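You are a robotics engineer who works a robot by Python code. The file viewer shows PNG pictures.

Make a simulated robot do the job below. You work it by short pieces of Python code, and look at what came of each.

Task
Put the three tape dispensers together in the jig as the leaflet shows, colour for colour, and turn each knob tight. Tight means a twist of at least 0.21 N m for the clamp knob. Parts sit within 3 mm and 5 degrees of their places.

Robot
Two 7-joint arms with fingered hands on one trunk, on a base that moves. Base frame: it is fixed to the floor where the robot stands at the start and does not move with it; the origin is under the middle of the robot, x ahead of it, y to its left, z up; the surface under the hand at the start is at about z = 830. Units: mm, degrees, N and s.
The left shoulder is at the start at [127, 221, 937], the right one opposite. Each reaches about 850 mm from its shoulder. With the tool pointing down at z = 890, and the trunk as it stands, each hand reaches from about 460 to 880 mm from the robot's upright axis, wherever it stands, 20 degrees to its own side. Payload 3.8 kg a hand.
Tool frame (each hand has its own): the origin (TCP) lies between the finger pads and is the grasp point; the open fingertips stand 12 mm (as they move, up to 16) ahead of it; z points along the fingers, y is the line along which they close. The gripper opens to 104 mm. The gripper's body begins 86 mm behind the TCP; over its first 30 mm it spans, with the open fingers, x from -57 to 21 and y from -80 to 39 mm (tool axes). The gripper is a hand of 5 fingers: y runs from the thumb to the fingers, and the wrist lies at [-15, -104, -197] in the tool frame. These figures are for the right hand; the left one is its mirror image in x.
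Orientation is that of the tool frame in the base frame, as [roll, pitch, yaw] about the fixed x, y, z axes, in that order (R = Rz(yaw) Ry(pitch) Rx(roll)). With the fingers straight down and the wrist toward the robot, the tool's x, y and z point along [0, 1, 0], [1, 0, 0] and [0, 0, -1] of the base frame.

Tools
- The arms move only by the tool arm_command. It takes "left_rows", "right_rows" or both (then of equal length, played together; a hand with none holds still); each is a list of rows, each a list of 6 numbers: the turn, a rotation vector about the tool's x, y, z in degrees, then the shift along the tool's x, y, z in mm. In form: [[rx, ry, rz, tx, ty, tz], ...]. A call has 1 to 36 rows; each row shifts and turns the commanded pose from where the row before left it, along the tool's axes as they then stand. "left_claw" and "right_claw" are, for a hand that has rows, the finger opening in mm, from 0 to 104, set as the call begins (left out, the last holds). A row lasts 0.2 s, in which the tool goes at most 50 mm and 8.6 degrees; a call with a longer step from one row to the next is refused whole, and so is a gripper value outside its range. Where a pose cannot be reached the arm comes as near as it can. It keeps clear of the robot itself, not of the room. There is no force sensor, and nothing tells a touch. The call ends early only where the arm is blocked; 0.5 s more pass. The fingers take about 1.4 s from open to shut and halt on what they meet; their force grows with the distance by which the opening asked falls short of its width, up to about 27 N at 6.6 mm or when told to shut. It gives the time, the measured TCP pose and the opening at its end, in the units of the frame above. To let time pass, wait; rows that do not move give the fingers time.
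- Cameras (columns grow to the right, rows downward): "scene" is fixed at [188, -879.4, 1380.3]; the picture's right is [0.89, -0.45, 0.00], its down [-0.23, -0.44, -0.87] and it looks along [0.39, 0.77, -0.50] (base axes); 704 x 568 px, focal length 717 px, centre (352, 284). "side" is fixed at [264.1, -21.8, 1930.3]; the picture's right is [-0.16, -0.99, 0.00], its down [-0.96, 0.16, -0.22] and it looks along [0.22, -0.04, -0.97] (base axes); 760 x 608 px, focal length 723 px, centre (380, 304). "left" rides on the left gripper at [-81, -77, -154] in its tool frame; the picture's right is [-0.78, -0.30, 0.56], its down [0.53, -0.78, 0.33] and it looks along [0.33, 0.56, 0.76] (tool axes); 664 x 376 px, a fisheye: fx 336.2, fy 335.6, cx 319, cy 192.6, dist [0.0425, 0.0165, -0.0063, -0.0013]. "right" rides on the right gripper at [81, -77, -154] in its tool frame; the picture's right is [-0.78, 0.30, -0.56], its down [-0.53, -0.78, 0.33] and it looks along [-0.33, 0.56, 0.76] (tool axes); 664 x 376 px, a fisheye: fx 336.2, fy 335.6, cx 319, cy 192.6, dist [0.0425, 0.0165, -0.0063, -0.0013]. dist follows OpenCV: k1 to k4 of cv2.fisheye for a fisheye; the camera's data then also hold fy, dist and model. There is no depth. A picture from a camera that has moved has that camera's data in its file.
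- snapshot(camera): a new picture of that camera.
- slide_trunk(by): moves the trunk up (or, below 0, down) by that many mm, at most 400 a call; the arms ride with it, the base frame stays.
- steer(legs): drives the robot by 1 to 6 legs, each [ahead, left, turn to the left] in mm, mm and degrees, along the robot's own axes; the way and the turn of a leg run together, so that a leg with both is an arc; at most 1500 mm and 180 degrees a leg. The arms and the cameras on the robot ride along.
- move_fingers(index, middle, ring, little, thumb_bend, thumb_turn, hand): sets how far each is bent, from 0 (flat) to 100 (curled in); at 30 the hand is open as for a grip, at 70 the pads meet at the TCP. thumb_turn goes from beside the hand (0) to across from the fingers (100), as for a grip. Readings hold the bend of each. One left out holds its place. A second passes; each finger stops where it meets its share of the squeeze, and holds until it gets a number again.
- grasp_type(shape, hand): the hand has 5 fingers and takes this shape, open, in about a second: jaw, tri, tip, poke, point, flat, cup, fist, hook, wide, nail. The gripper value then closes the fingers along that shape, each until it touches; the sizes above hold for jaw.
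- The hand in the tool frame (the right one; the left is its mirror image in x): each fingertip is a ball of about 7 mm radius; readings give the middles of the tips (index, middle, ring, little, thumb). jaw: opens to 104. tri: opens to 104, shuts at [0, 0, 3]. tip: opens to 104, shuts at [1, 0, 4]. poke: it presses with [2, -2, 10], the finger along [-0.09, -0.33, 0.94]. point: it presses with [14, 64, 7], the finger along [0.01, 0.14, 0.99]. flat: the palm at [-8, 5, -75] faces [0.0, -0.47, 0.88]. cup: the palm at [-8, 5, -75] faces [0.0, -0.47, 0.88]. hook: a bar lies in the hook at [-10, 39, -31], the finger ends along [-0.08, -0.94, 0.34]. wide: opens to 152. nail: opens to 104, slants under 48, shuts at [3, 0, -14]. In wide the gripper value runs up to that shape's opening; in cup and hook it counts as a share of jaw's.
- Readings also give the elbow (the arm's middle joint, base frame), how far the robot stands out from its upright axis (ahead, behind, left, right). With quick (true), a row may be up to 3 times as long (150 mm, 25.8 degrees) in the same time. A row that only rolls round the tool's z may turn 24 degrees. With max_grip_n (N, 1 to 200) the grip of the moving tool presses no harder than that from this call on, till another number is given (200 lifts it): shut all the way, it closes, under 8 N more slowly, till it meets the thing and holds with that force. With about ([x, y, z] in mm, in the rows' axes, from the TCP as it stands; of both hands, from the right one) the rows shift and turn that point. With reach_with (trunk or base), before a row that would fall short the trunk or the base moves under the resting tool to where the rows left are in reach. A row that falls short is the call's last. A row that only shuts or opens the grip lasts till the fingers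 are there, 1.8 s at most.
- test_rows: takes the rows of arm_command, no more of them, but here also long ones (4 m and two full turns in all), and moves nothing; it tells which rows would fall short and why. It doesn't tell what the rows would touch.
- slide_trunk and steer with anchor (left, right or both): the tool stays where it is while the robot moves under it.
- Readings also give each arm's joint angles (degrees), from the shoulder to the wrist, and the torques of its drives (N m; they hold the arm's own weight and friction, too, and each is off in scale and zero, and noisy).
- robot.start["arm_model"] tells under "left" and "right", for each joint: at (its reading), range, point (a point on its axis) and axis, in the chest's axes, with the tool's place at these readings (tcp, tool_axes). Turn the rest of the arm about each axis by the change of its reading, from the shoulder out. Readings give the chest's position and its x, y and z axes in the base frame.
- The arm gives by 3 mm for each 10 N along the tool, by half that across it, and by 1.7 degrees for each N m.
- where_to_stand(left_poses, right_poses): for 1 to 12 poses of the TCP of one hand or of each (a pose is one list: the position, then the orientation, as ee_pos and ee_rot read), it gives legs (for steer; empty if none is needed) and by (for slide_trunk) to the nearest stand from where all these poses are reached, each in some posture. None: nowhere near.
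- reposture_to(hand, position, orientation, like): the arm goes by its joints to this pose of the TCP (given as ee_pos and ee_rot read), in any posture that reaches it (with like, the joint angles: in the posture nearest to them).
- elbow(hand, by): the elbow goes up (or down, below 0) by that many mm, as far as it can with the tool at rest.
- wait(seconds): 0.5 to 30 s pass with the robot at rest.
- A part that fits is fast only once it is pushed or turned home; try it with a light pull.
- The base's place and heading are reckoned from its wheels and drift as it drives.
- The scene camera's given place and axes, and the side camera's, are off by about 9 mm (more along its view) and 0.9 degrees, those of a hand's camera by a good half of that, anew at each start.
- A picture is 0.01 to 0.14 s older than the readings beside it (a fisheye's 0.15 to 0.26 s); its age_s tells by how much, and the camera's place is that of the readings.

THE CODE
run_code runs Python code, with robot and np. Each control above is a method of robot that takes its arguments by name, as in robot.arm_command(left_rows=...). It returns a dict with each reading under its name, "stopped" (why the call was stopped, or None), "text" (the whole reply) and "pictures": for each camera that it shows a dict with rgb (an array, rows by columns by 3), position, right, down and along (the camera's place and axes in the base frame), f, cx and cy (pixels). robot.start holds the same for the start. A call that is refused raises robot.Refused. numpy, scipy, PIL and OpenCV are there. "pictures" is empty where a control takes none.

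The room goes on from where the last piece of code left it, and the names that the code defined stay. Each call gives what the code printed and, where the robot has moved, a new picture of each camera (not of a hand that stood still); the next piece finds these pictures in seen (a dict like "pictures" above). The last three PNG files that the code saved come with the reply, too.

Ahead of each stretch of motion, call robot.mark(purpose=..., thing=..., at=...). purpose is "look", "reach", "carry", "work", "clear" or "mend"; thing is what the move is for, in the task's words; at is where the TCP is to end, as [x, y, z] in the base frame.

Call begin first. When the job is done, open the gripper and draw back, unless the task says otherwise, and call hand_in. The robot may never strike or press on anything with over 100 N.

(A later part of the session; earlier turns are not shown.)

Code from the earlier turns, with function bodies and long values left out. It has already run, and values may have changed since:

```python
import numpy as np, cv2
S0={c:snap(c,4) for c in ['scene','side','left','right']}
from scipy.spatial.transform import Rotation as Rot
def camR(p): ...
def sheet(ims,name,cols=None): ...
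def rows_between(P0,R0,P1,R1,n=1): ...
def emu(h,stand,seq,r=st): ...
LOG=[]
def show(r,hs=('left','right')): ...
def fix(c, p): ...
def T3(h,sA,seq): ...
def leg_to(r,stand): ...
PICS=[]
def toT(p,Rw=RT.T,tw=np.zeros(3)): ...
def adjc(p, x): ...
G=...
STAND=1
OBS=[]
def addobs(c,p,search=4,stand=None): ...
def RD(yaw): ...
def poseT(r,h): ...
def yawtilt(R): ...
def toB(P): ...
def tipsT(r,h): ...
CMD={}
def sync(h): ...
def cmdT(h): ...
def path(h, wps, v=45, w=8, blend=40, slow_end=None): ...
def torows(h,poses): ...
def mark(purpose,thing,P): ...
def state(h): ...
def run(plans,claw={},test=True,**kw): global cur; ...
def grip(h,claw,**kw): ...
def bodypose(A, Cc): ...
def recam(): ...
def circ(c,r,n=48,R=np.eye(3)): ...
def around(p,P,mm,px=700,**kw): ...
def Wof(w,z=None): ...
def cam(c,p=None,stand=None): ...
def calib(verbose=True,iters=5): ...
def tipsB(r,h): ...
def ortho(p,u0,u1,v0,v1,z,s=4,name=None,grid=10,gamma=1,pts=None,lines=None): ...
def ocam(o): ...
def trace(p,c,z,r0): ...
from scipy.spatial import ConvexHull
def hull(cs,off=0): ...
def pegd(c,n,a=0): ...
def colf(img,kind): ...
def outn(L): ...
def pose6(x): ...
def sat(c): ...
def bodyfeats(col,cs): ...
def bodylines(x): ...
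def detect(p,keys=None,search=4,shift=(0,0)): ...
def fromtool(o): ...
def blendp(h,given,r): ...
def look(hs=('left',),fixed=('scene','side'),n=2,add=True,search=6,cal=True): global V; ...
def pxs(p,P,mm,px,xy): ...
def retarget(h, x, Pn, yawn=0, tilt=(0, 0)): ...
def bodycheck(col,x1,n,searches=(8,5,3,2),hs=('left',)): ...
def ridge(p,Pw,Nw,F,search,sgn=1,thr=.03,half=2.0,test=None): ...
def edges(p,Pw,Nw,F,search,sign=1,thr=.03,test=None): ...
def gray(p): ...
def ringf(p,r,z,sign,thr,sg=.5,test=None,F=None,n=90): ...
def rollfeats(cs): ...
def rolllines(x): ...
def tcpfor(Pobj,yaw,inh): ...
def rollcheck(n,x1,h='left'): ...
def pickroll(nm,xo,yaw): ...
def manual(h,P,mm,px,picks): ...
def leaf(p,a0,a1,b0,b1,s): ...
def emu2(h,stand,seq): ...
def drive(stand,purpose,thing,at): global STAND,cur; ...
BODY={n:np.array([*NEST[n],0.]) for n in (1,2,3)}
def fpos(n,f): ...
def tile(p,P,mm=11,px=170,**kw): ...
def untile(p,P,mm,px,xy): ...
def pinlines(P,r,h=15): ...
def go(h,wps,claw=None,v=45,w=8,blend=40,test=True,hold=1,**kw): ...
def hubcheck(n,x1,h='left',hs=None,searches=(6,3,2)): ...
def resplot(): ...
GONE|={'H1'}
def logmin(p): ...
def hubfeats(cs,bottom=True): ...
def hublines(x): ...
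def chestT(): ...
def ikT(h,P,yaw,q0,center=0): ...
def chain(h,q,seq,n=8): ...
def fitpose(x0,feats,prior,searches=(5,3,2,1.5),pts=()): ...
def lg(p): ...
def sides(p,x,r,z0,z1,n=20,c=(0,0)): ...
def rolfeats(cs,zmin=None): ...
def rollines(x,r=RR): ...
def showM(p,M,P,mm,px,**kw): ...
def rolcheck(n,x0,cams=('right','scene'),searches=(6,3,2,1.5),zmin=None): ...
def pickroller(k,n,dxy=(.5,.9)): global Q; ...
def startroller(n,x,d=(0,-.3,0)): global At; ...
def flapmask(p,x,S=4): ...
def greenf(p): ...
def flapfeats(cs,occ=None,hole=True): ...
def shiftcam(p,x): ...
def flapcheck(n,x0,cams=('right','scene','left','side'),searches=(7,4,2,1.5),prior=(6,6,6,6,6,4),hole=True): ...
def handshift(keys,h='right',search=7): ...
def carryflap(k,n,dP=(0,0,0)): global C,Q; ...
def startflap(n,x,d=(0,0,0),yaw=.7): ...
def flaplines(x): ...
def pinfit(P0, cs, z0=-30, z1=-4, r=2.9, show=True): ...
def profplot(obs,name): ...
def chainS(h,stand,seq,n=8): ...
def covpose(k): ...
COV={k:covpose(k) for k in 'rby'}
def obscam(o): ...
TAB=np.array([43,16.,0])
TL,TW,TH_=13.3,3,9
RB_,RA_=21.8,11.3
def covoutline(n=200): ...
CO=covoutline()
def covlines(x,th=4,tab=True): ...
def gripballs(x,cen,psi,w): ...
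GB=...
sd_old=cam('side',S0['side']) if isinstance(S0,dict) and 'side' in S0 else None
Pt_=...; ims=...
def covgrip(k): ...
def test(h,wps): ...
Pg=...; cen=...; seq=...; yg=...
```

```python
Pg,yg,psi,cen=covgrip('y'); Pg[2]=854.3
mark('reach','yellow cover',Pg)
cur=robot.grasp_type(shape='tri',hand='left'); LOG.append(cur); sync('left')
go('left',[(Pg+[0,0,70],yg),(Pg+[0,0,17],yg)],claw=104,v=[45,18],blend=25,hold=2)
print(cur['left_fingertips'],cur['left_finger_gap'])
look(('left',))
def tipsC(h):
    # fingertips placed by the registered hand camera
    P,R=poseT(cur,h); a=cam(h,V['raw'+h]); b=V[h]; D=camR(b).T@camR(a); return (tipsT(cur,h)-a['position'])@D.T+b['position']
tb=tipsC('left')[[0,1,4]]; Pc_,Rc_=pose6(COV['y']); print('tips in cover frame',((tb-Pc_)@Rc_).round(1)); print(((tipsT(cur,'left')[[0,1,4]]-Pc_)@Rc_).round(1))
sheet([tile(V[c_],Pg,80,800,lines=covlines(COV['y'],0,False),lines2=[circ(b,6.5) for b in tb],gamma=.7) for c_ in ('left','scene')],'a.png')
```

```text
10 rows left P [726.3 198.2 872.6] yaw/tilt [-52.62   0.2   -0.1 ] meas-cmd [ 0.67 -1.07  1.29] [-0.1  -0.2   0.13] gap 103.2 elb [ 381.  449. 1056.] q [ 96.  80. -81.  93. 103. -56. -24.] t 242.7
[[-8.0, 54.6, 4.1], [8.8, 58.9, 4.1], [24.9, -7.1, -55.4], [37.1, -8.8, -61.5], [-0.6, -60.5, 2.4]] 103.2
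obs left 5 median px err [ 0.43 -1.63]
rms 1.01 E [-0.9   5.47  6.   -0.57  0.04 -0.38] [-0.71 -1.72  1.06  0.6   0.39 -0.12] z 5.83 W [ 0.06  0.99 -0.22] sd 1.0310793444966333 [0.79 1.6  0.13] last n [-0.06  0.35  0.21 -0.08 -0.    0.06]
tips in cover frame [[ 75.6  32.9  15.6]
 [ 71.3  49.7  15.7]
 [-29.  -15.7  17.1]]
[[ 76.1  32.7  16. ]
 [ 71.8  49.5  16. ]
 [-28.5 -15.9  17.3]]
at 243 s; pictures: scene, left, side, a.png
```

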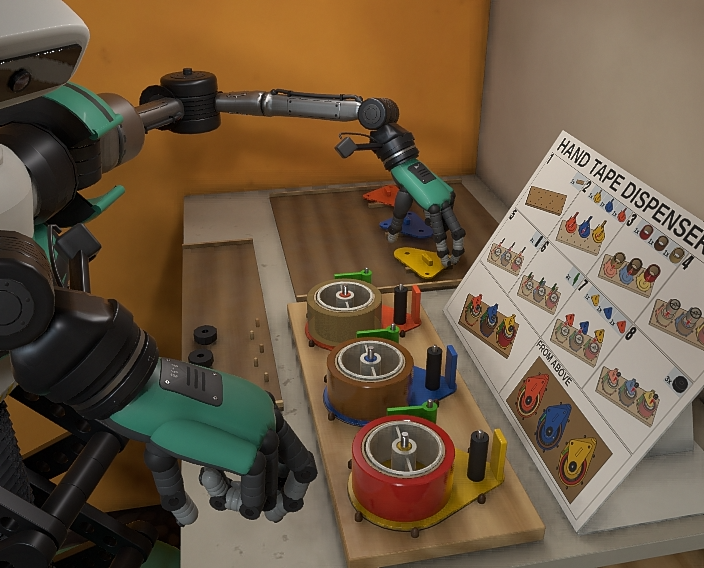

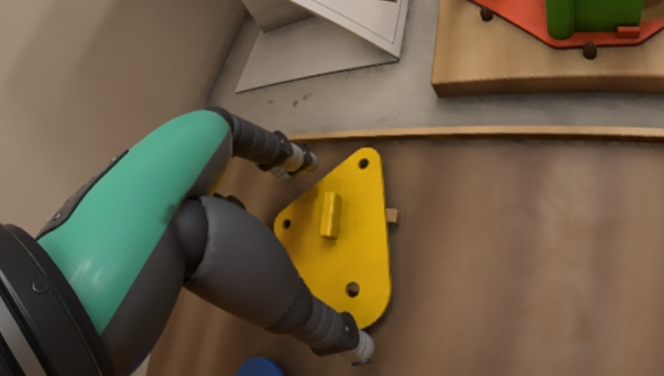

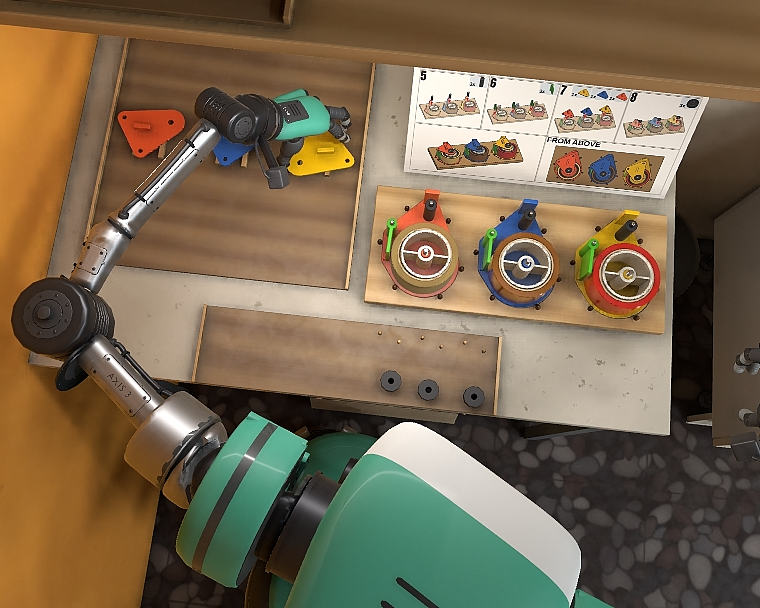

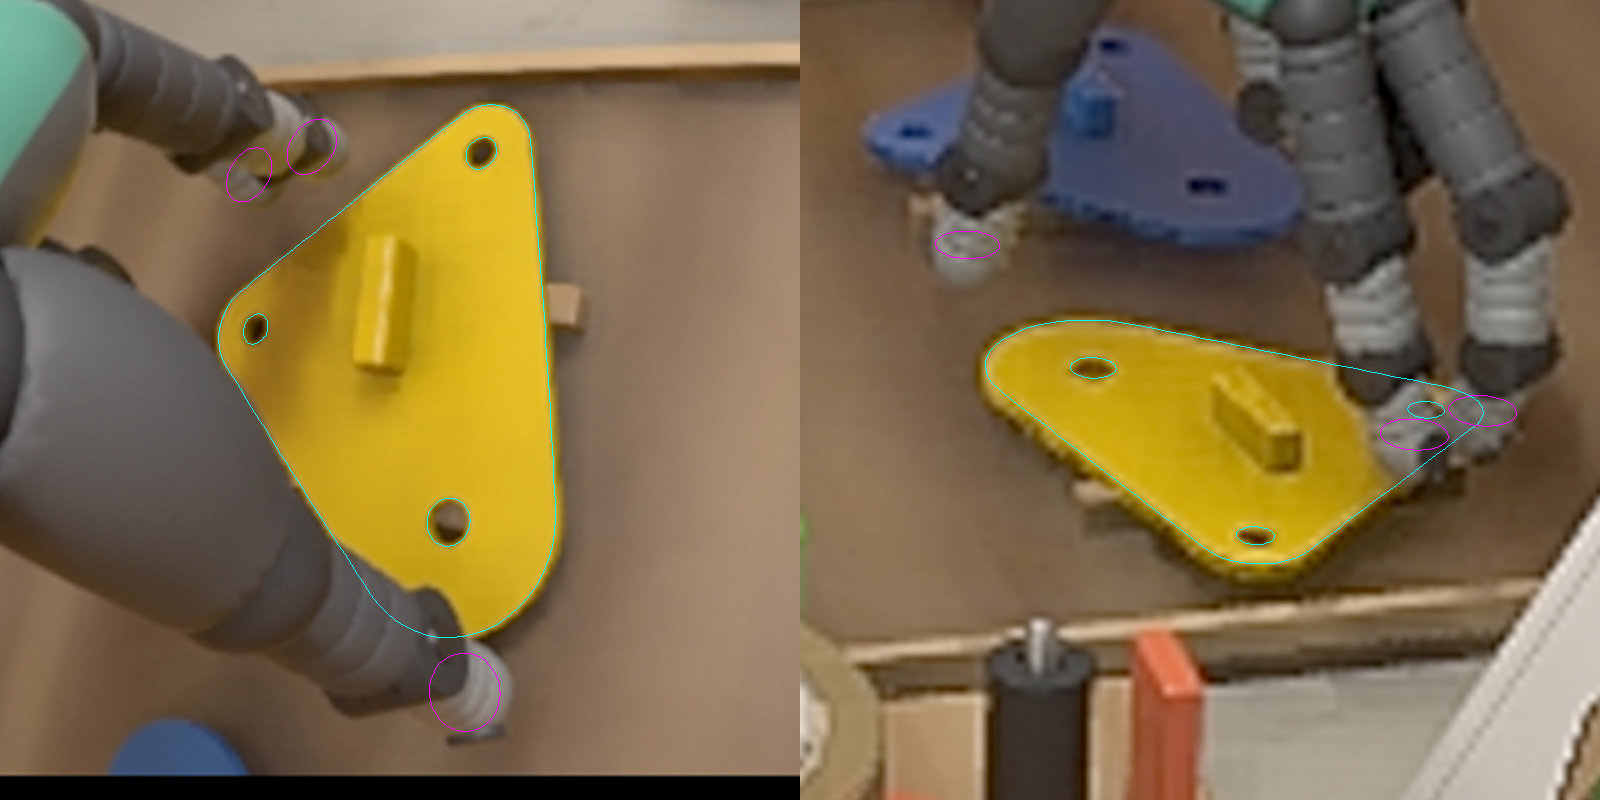

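```python
P0,R0=cmdT('left'); P1=P0+1.8*R0[:,1]; P2=P1+[0,0,-17.8]
go('left',[(P1+[0,0,-4],R0),(P2,R0)],v=7,blend=2,hold=1)
grip('left',88,max_grip_n=10)
GONE|={'cyA','cyB','cyC'}
look(('left',))
def covfeats(cs,k,edge=True):
    Fs=[colf(p['rgb'],k) for p in cs]; Ls=[lg(p) for p in cs]; N=outn(CO[:-1]); L=CO[:-1]
    def feats(x):
        out=[]; P,R=pose6(x)
        for p,F,Lg in zip(cs,Fs,Ls):
            col=lambda c:colf(c[None],k)[0]>{'y':.3,'r':.18,'b':.15}[k]
            cv_=(p['position']-P)@R; d=cv_-L; near=(d*N).sum(1)>0
            Ls_=L-np.where(near,4,0)[:,None]*[0,0,1.]
            if edge: out.append((p,Ls_,N,F,1,.07,lambda i,o:col(i)&~col(o),1.0))
            for c,r in (((0,0,0),4.6),((76,0,0),3.6),((40,54.5,0),3.6)):
                Lh=circ(c,r,20)[:-1]; Nh=(Lh-c)/r; m=((cv_-Lh)*Nh).sum(1)/np.linalg.norm((cv_-Lh)[:,:2],axis=1)>-2
                out.append((p,Lh[m],Nh[m],Lg,-1,.06,lambda i,o:col(o),.5))
        return out
    return feats
def covcheck(k,x0,cams=('left','scene','side'),searches=(5,3,2,1.5),n=None,prior=(5,5,5,4,4,5)):
    cs=[V[c] for c in cams if c in V]; x,M=fitpose(x0,covfeats(cs,k),np.array(prior,float),searches=searches); P,R=pose6(x); L2=[]
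    if n:
        for f,c in zip('SAC',((0,0,0),(76,0,0),(40,54.5,0))): print(f,(P+R@(np.array(c)-[0,0,4])-fpos(n,f)).round(2),end='  '); L2.append(circ(fpos(n,f),3))
        print()
    sheet([showM(p,M,P+R@[33,15,0],72,800,lines=covlines(x,0)+L2,gamma=.75) for p in cs],'a.png',2); return x
x=covcheck('y',COV['y'],cams=('left','scene'))
tb=tipsC('left')[[0,1,4]]; Pc_,Rc_=pose6(x); print('tips in cover frame',((tb-Pc_)@Rc_).round(1))
```

```text
5 rows left P [728.4 198.1 853.8] yaw/tilt [-52.65   0.26  -0.18] meas-cmd [1.34 0.03 0.39] [-0.18 -0.26  0.13] gap 103.2 elb [ 383.  446. 1052.] q [ 94.  80. -82.  92. 103. -54. -25.] t 243.7
1 rows left P [728.4 198.3 853.5] yaw/tilt [-52.65   0.24  -0.32] meas-cmd [1.38 0.25 0.09] [-0.32 -0.24  0.13] gap 95.8 elb [ 383.  446. 1052.] q [ 94.  80. -82.  92. 103. -54. -25.] t 244.4
tips [[-8.0, 54.6, 4.1], [9.5, 55.0, 4.7], [24.9, -7.1, -55.4], [37.1, -8.8, -61.5], [0.1, -56.7, 1.7]] bend [32.0, 33.0, 95.0, 96.0, 34.0, 98.0]
fit [711.27 221.45 850.91  -0.47  -0.78 -82.16] sd [0.17 0.17 0.28 0.33 0.29 0.23] n [65, 17, 12, 6, 76, 20, 20, 1] med 0.54
tips in cover frame [[ 76.7  33.8  -1.9]
 [ 68.4  49.2  -2.2]
 [-24.1 -14.    0.7]]
at 244 s; pictures: scene, left, side, a.png
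```

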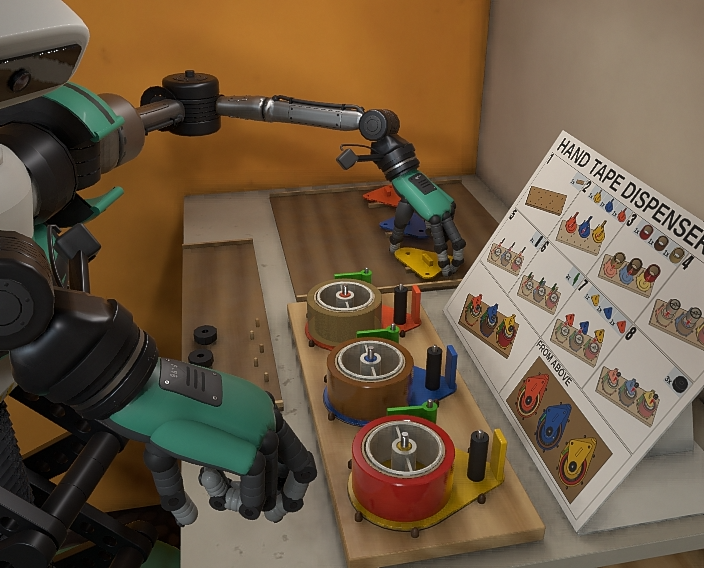

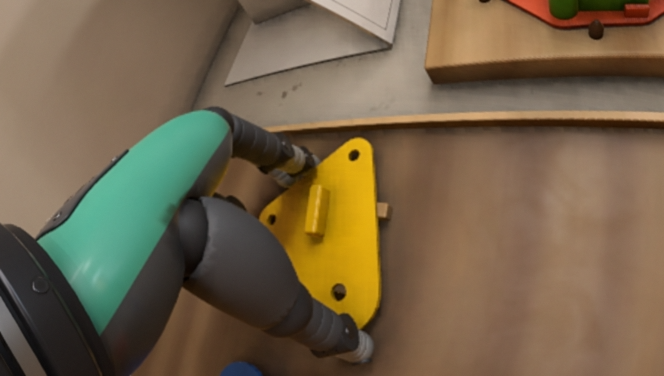

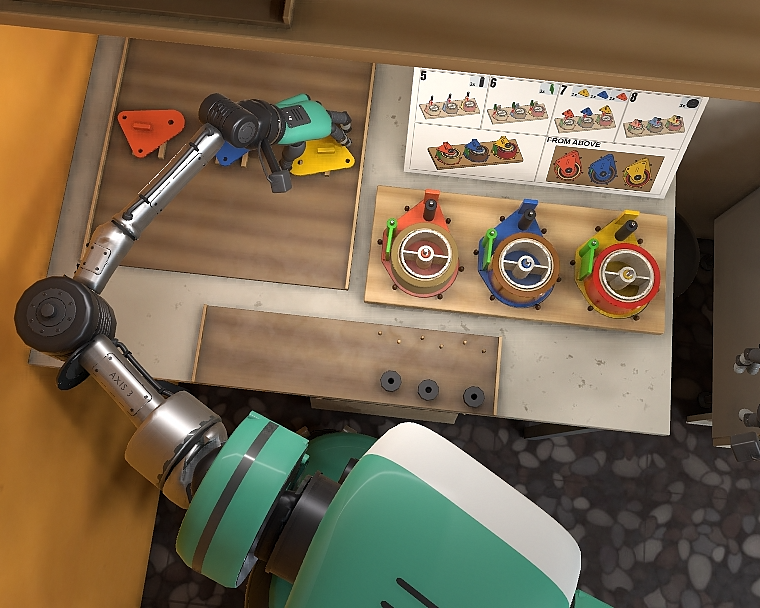

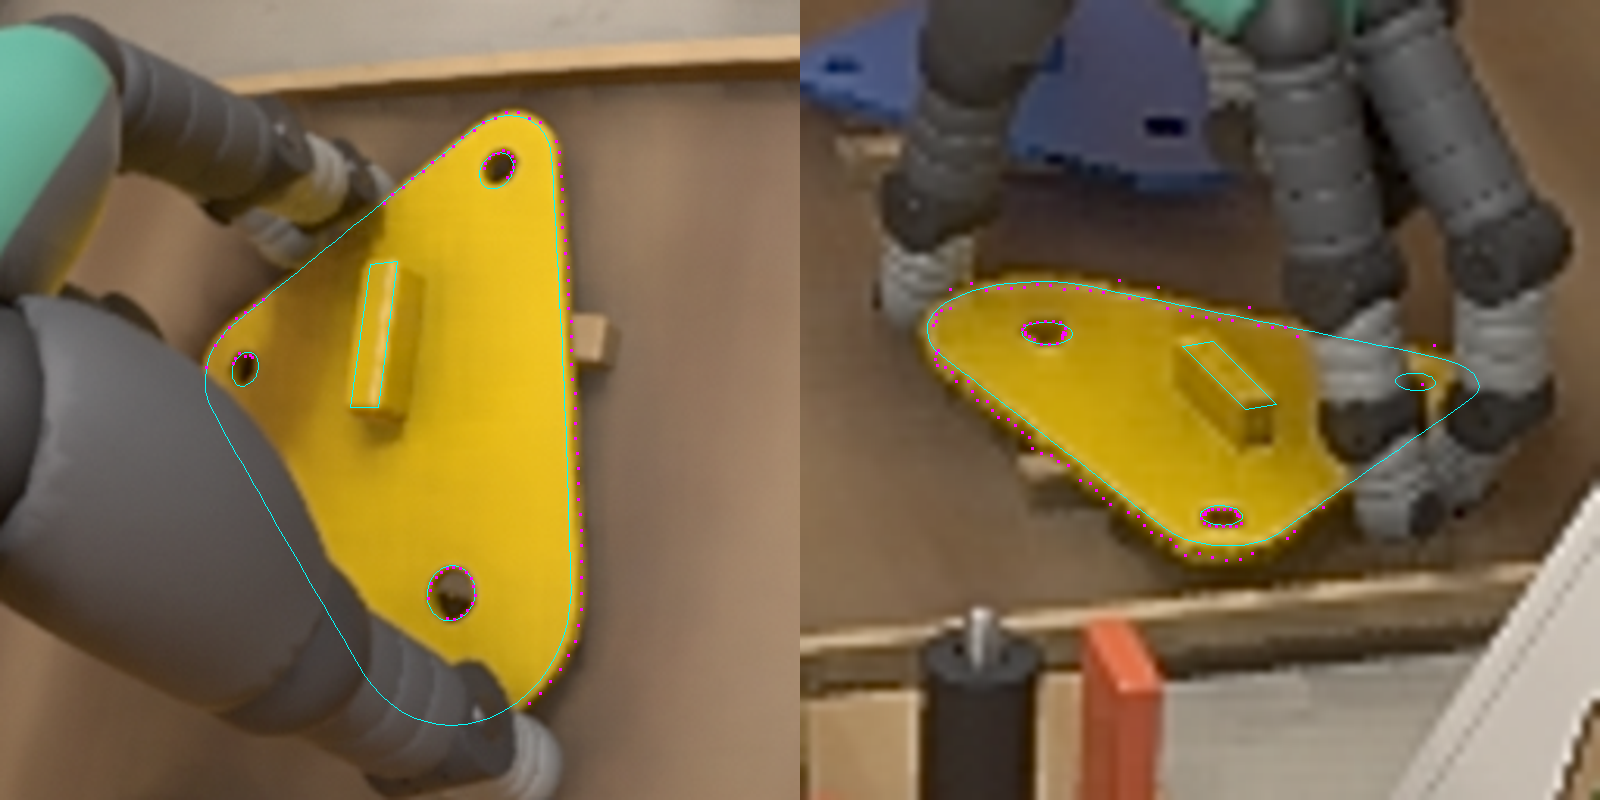

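```python
P0,R0=cmdT('left'); Pp=np.array([*BODY[3][:2],920])+cen
mark('carry','yellow cover',Pp)
go('left',[(P0+[0,0,16],R0)],v=6,hold=2); print(cur['left_fingertips'])
look(('left',))
x=covcheck('y',x+[0,0,16,0,0,0],cams=('left','scene','side'))
tb=tipsC('left')[[0,1,4]]; Pc_,Rc_=pose6(x); print('tips in cover frame',((tb-Pc_)@Rc_).round(1))
```

```text
6 rows left P [727.7 198.2 869. ] yaw/tilt [-52.65  -0.08  -0.06] meas-cmd [ 0.68  0.15 -0.41] [-0.06  0.08  0.13] gap 91.1 elb [ 382.  446. 1055.] q [ 95.  80. -80.  92. 103. -56. -24.] t 246.1
[[-7.8, 48.2, 5.9], [8.5, 50.3, 4.6], [24.5, -6.9, -55.6], [36.1, -8.0, -62.5], [0.3, -51.7, 3.9]]
fit [700.72 216.58 870.7   -1.38  -0.93 -78.07] sd [0.4  0.43 0.57 0.57 0.52 0.51] n [19, 3, 2, 8, 15, 33, 7] med 0.74
tips in cover frame [[ 70.3  36.4  -7.8]
 [ 65.2  52.   -6.1]
 [-23.4   0.8  -5.2]]
at 246 s; pictures: scene, left, side, a.png
```

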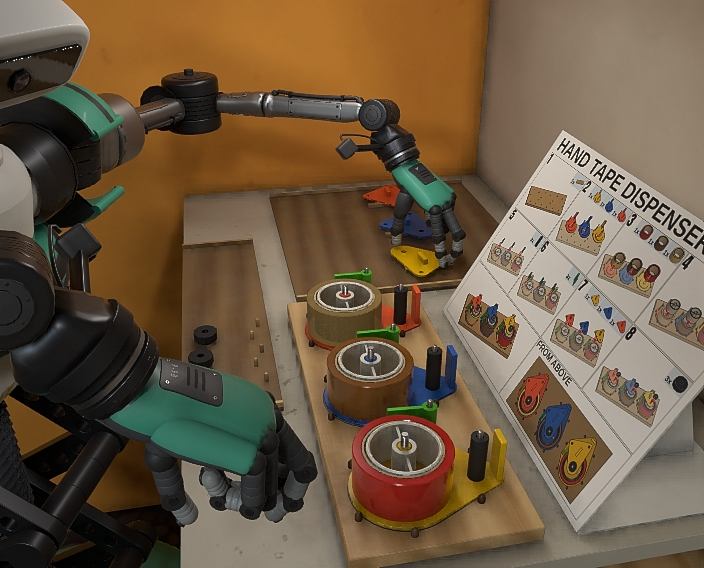

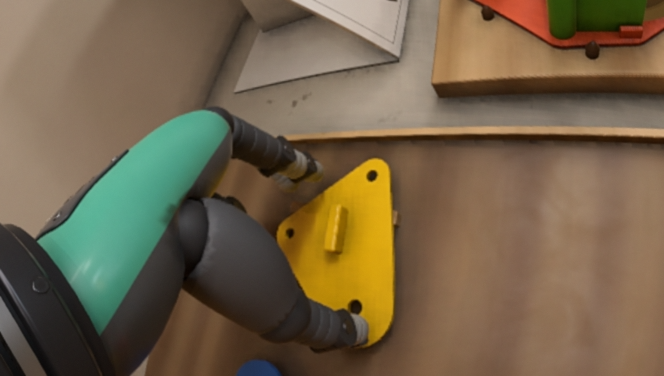

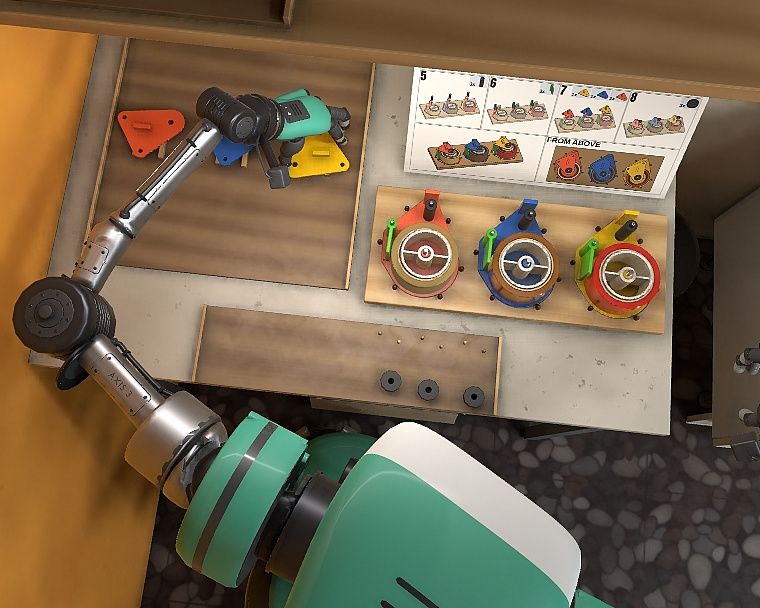

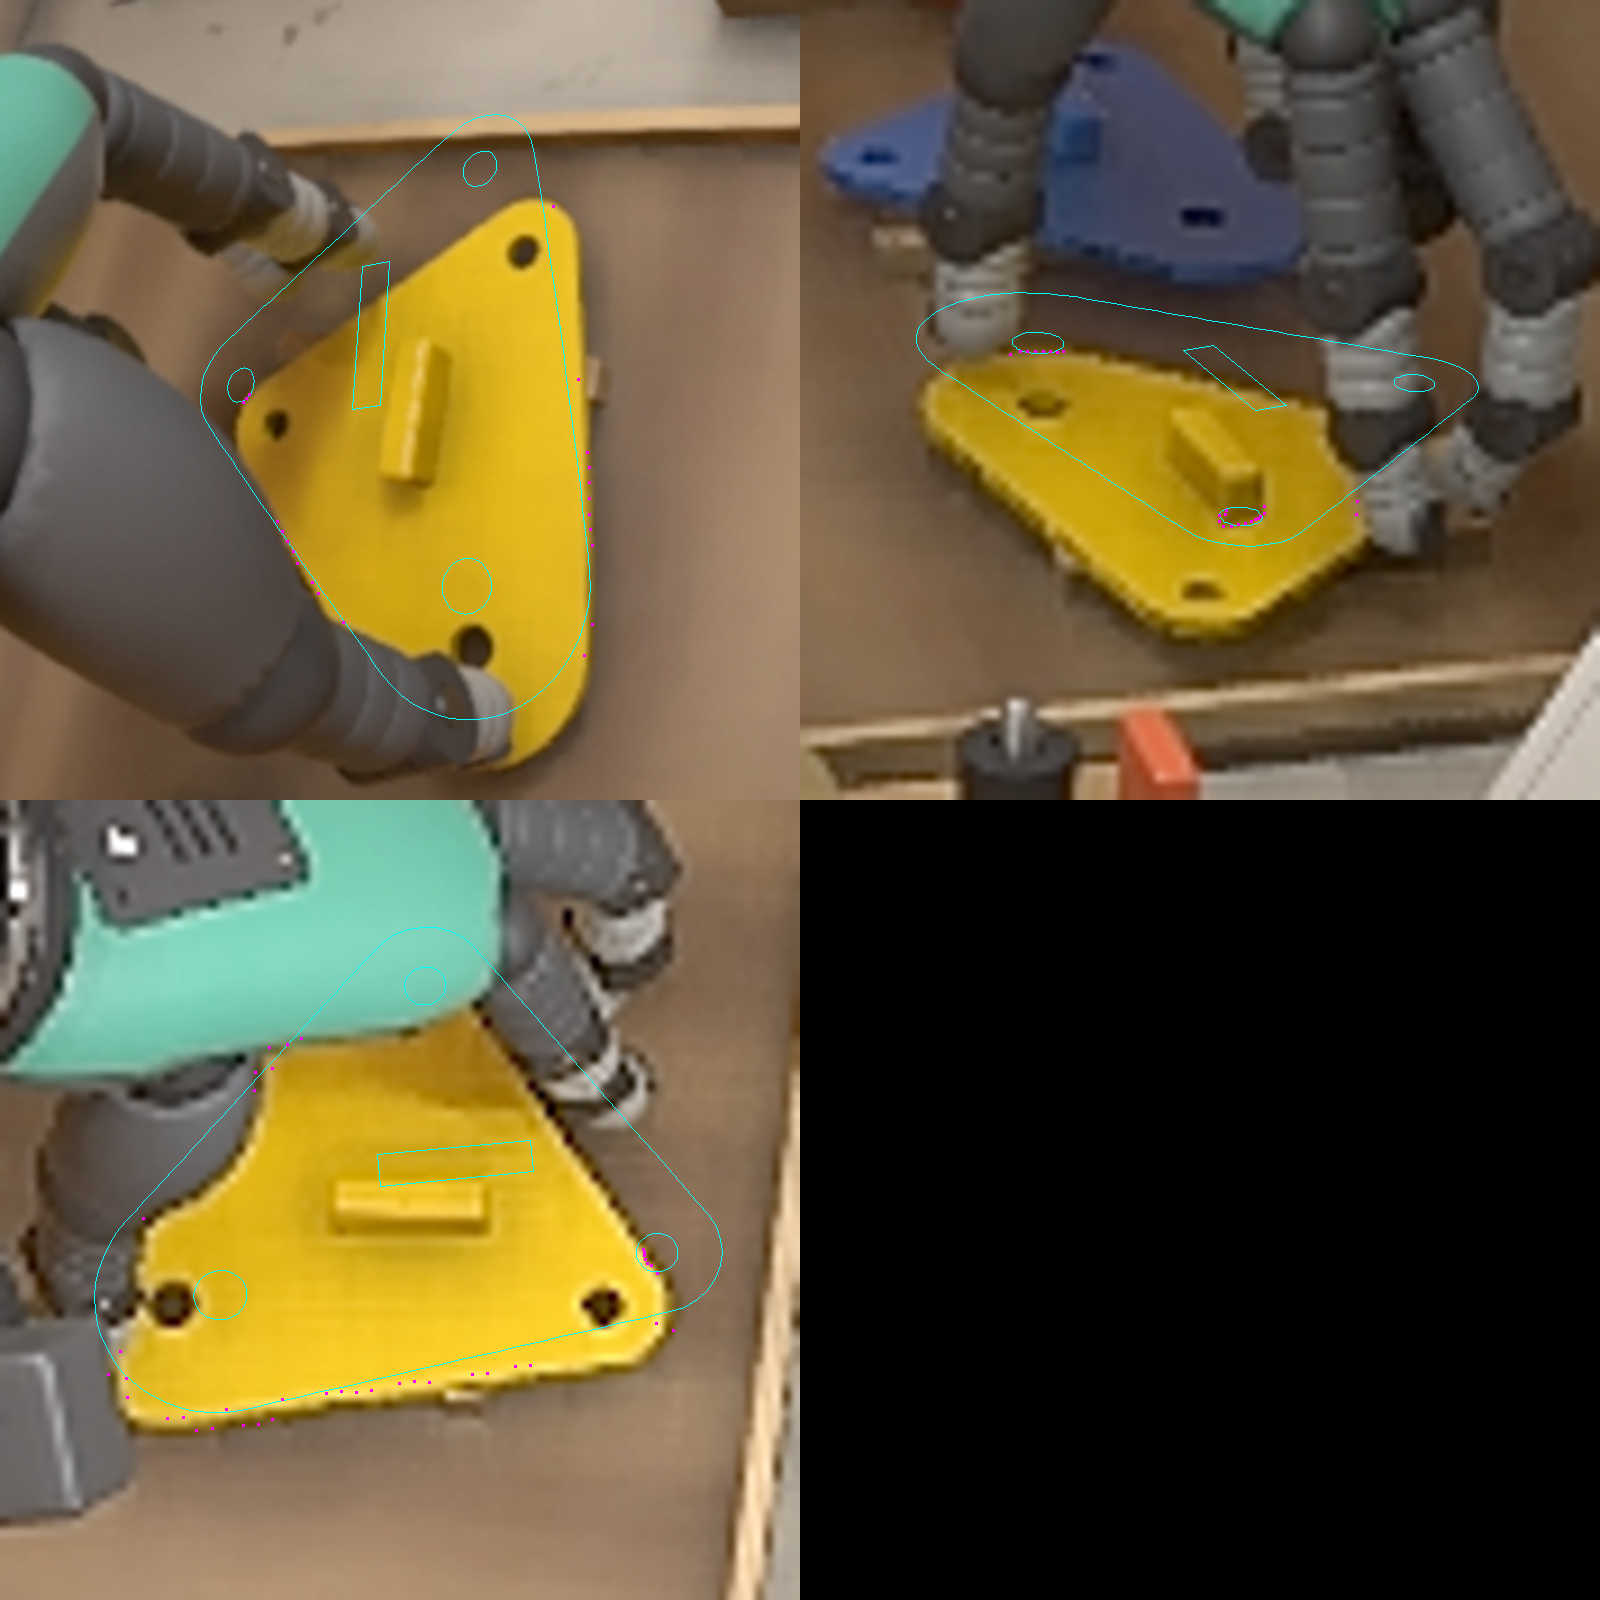

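```python
x=covcheck('y',[703,225,852.5,0,0,-83],cams=('left','scene','side'),searches=(9,6,3,2,1.5),prior=(8,8,2,2,2,6))
tb=tipsC('left')[[0,1,4]]; Pc_,Rc_=pose6(x); print('tips in cover frame',((tb-Pc_)@Rc_).round(1))
sheet([tile(V[c_],tb[i],18,450,gamma=.6,lines=[circ(tb[i],.3,8)]) for i in (0,2) for c_ in ('left','scene','side')],'b.png',3)
```

```text
fit [707.1  228.29 851.58  -0.53  -1.68 -84.68] sd [0.19 0.13 0.34 0.28 0.33 0.21] n [87, 11, 12, 4, 78, 20, 17, 58, 15, 20, 6] med 0.67
tips in cover frame [[ 77.1  36.6   9.6]
 [ 70.3  51.5  11.2]
 [-11.8  -9.5  13.8]]
at 246 s; pictures: a.png, b.png
```

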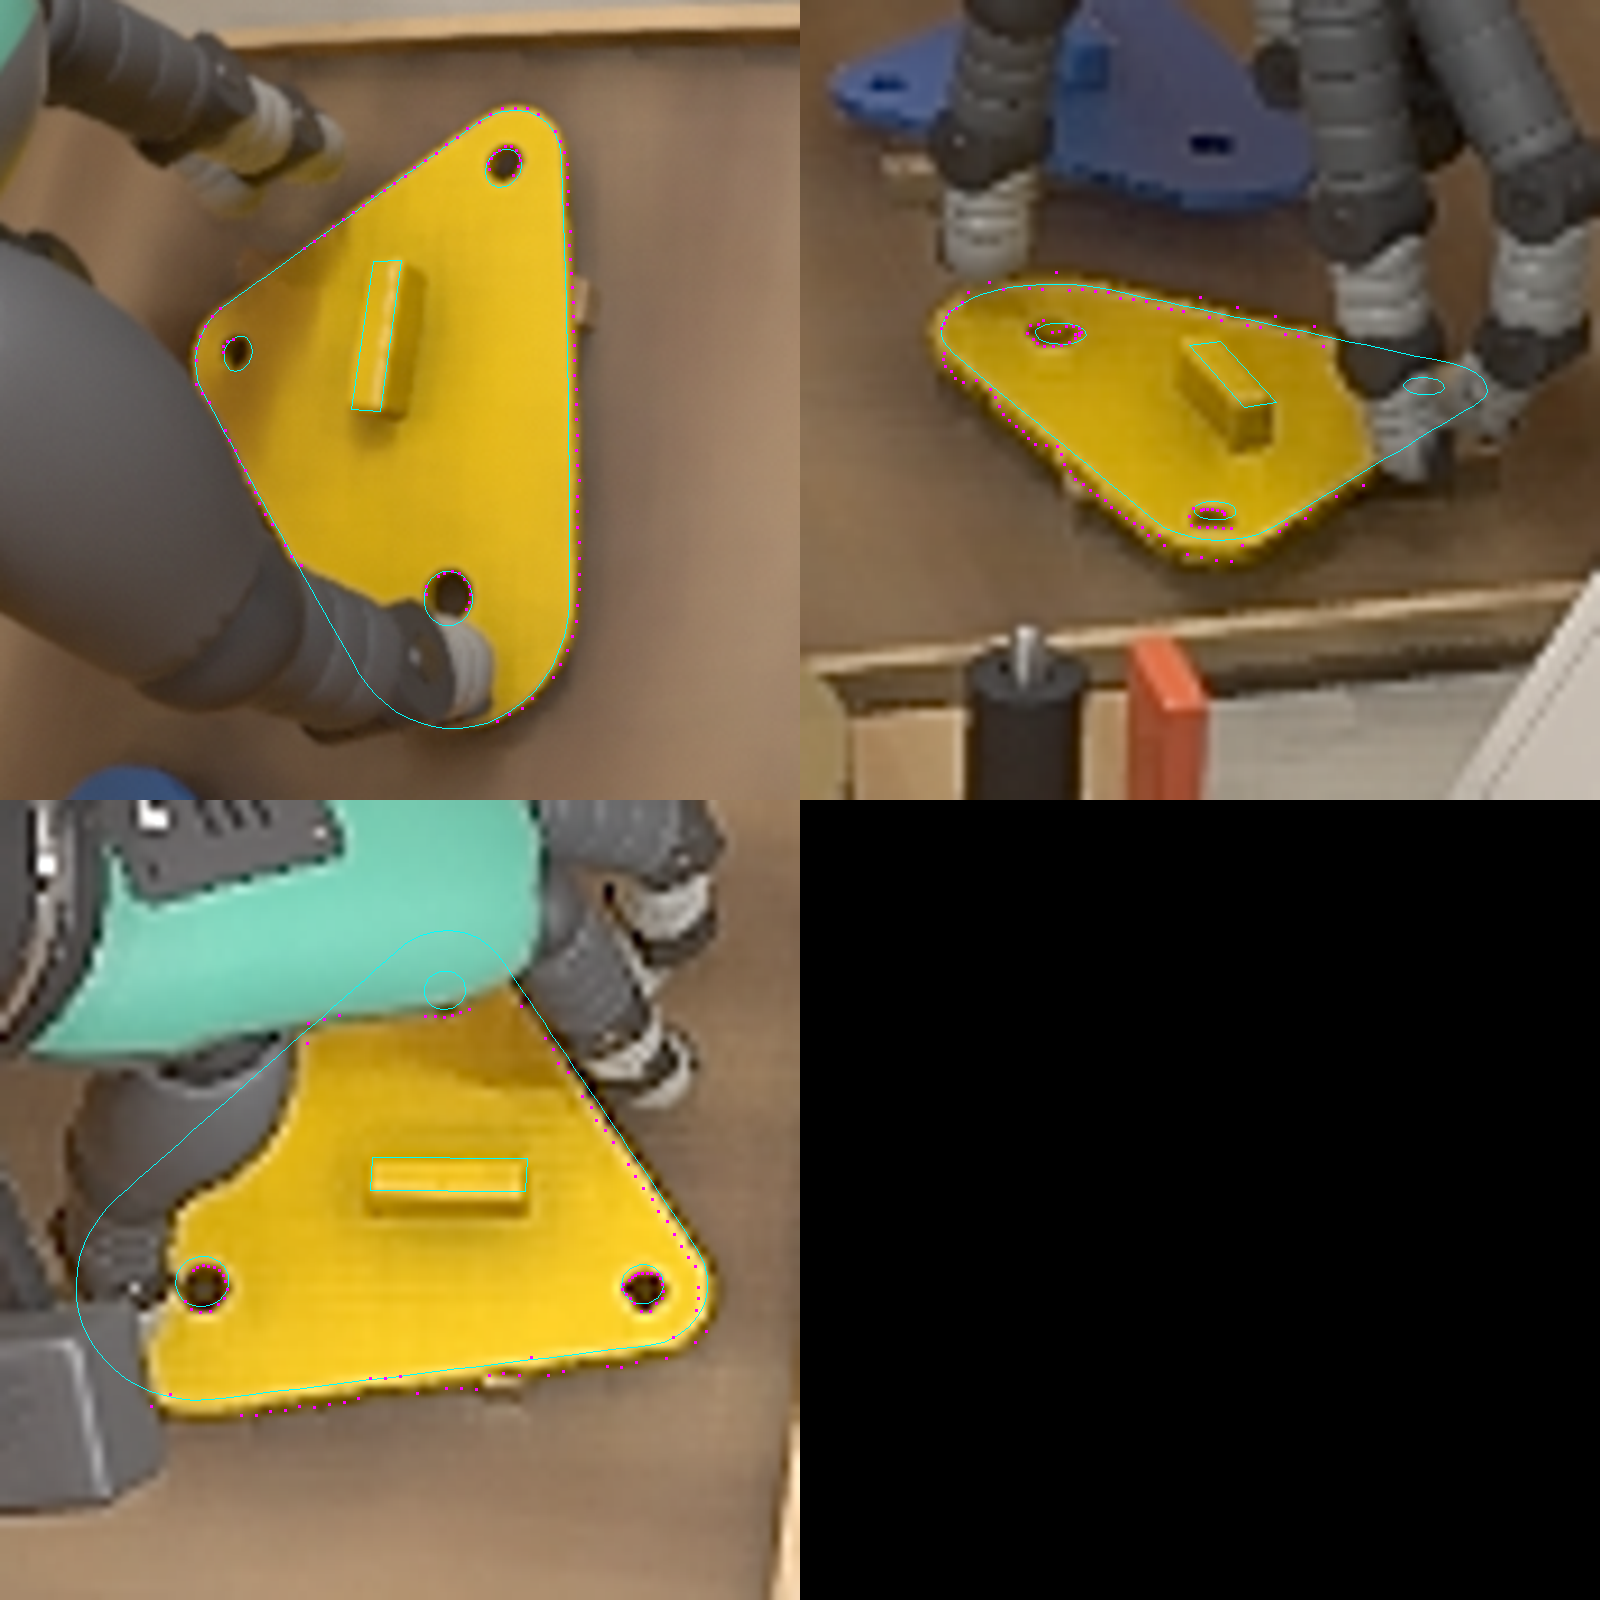

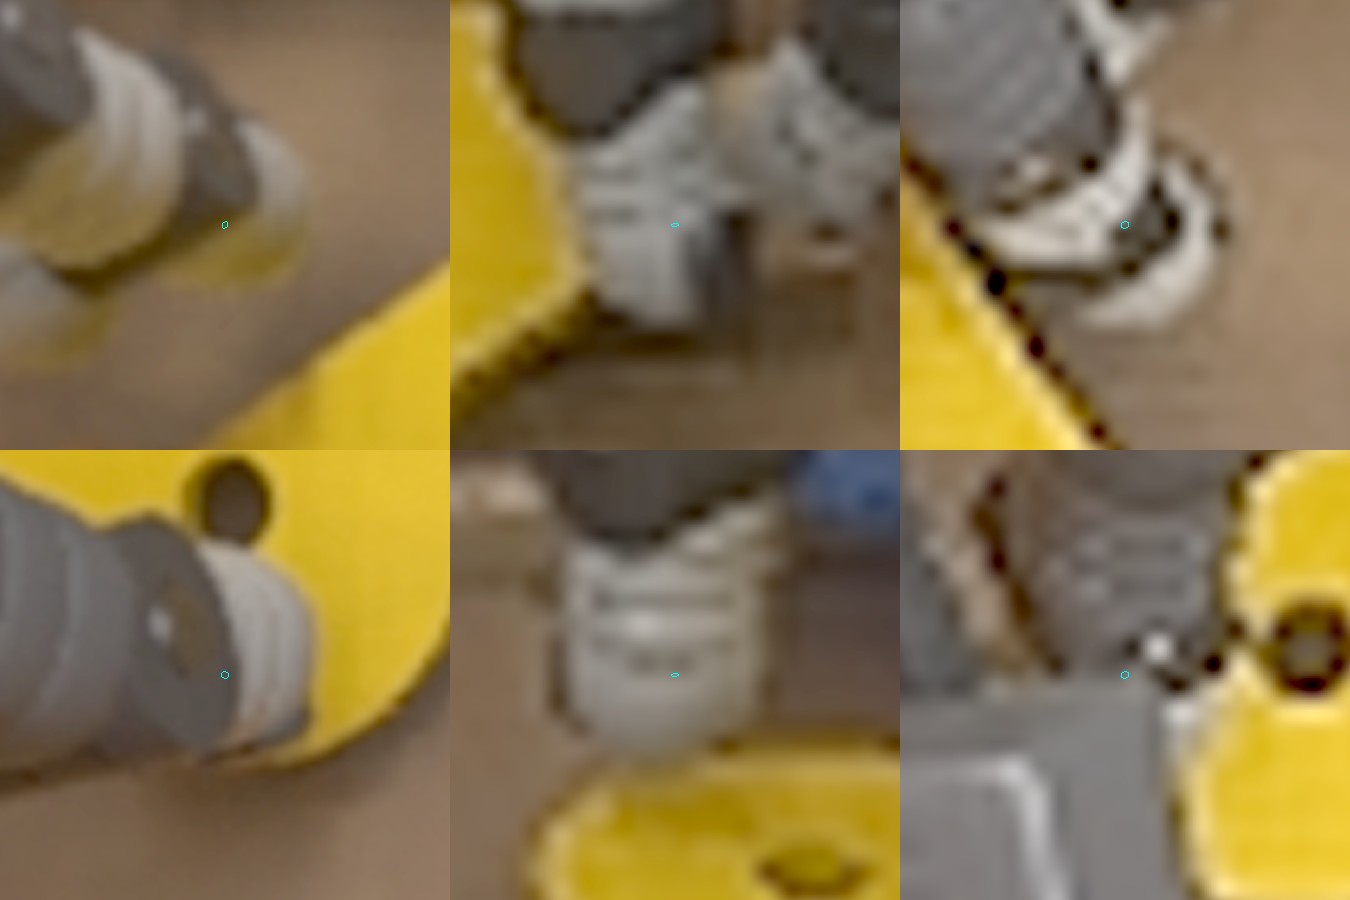

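```python
x2=covcheck('y',[707,228.3,852,0,0,-84.7],cams=('left','scene','side'),searches=(2,1.5),prior=(8,8,2,.1,.1,6)); COV['y']=np.array([x2[0],x2[1],852,0,0,x2[5]])
Pc_,Rc_=pose6(COV['y']); psi=-1.35; cen=np.array([31.3,-1.,0]); yg=COV['y'][5]+psi; Pg=Pc_+Rc_@cen; print(Pg,yg)
mark('mend','yellow cover',[Pg[0],Pg[1],852])
go('left',[([Pg[0],Pg[1],892],yg)],hold=0)
cur=robot.grasp_type(shape='wide',hand='left'); LOG.append(cur)
go('left',[([Pg[0],Pg[1],866],yg)],claw=118,v=9,hold=2)
print(cur['left_fingertips'],cur['left_finger_gap'])
look(('left',))
tb=tipsC('left')[[0,1,2,4]]; print('tips in cover frame',((tb-Pc_)@Rc_).round(1))
sheet([tile(V[c_],Pg,80,800,lines=covlines(COV['y'],0,False),lines2=[circ(b,6.5) for b in tb],gamma=.7) for c_ in ('left','scene')],'a.png')
```

```text
fit [707.11 228.25 851.52  -0.04  -1.53 -84.81] sd [0.2  0.14 0.33 0.12 0.34 0.21] n [76, 12, 10, 4, 78, 19, 20, 58, 15, 20, 6] med 0.72
[708.95 196.99 852.  ] -86.15800313385084
6 rows left P [709.8 198.  890.4] yaw/tilt [-86.35   0.01  -0.1 ] meas-cmd [ 0.87  1.05 -1.57] [-0.1  -0.01 -0.2 ] gap 86.5 elb [ 409.  423. 1058.] q [ 97.  73. -78.  79. 120. -76. -63.] t 247.7
6 rows left P [708.8 195.9 864.4] yaw/tilt [-86.25   0.02  -0.3 ] meas-cmd [-0.19 -1.11 -1.57] [-0.3  -0.02 -0.1 ] gap 117.4 elb [ 408.  423. 1051.] q [ 94.  73. -79.  79. 120. -73. -64.] t 250.3
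[[-6.2, 64.7, -1.0], [11.7, 64.8, 1.0], [26.9, 67.2, -4.2], [42.8, 63.4, -23.6], [0.3, -66.1, -2.0]] 117.4
tips in cover frame [[ 96.9  -9.1  13.8]
 [ 97.5   8.8  11.8]
 [100.2  23.9  17. ]
 [-33.7   0.7  14.1]]
at 250 s; pictures: scene, left, side, a.png
```

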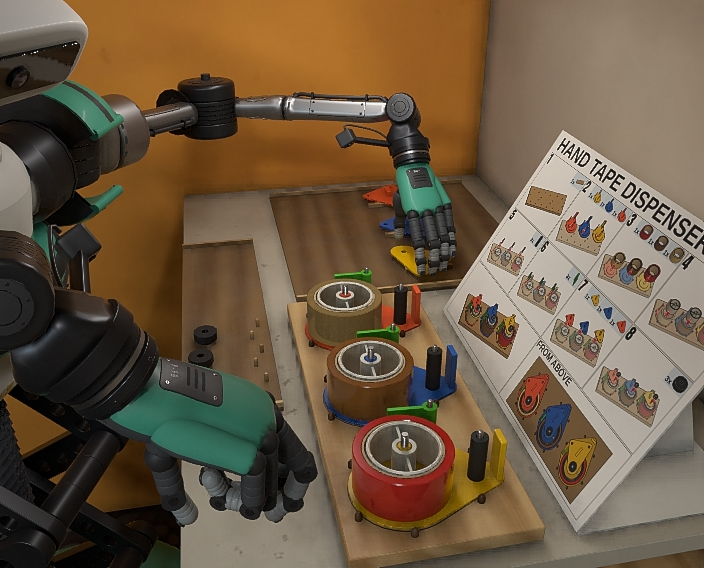

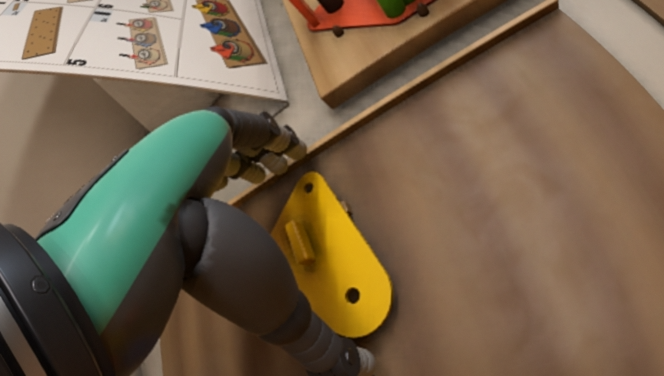

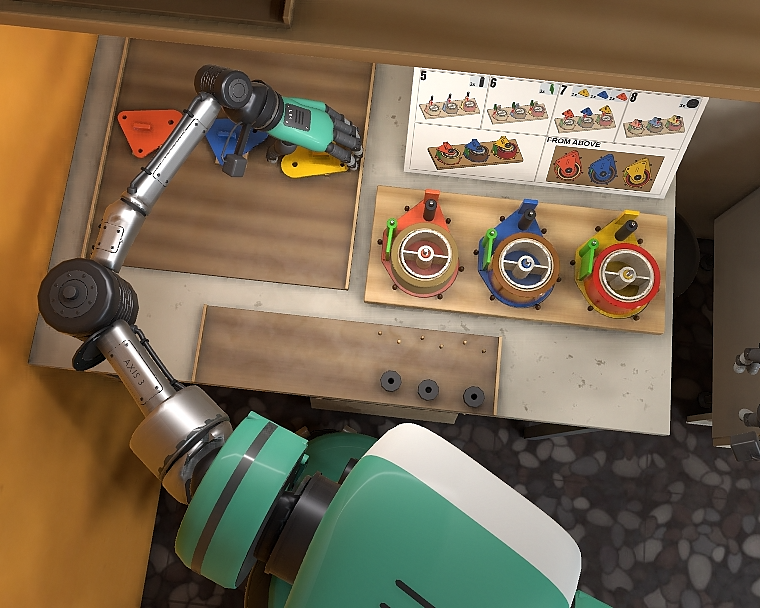

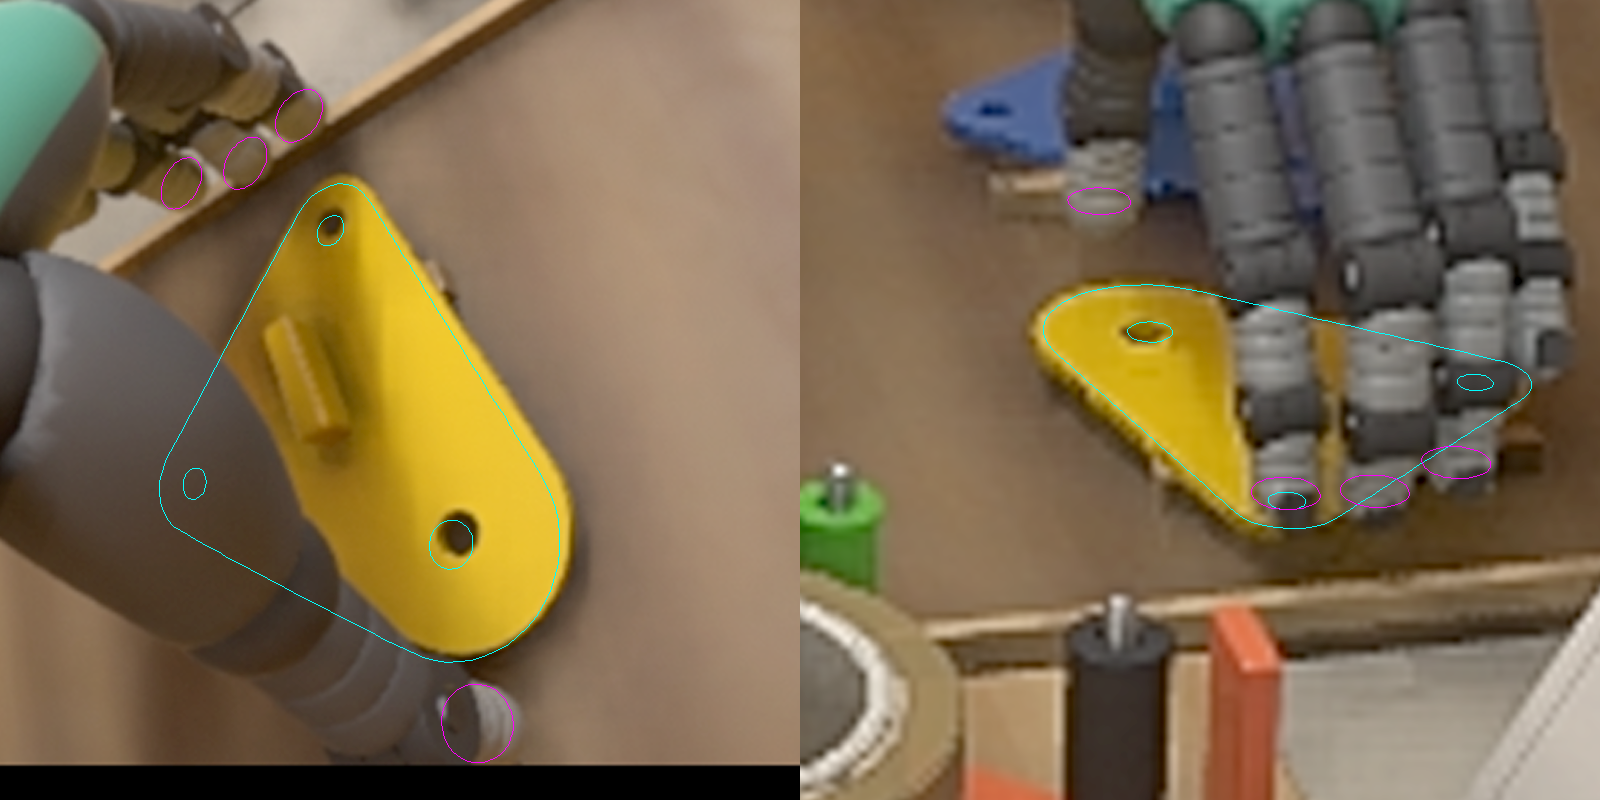

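```python
xl=covcheck('y',COV['y'],cams=('left',),searches=(5,3,2,1.5),prior=(4,4,.05,.02,.02,3))
xs=covcheck('y',COV['y'],cams=('scene','side'),searches=(3,2,1.5),prior=(4,4,.05,.02,.02,3))
Pl_,Rl_=pose6(xl); print('tips in cover frame (hand cam)',((tb-Pl_)@Rl_).round(1))
Pl_,Rl_=pose6(xs); print('tips in cover frame (fixed cams)',((tb-Pl_)@Rl_).round(1))
sheet([tile(V[c_],tb[i],18,450,gamma=.6,lines=[circ(tb[i],.3,8)]) for i in (0,1,3) for c_ in ('left','scene')],'b.png',2)
```

```text
fit [705.3  226.44 852.    -0.     0.   -83.66] sd [0.15 0.16 0.05 0.02 0.02 0.18] n [63, 13, 10] med 0.37
fit [705.62 227.5  852.    -0.    -0.   -83.36] sd [0.25 0.26 0.05 0.02 0.02 0.36] n [47, 20, 54, 20, 10] med 0.52
tips in cover frame (hand cam) [[ 95.1  -9.1  13.8]
 [ 96.    8.8  11.8]
 [ 99.1  23.9  17. ]
 [-35.3   3.4  14.1]]
tips in cover frame (fixed cams) [[ 96.1 -10.   13.8]
 [ 97.1   7.9  11.8]
 [100.2  22.9  17. ]
 [-34.2   3.1  14.1]]
at 250 s; pictures: a.png, b.png
```

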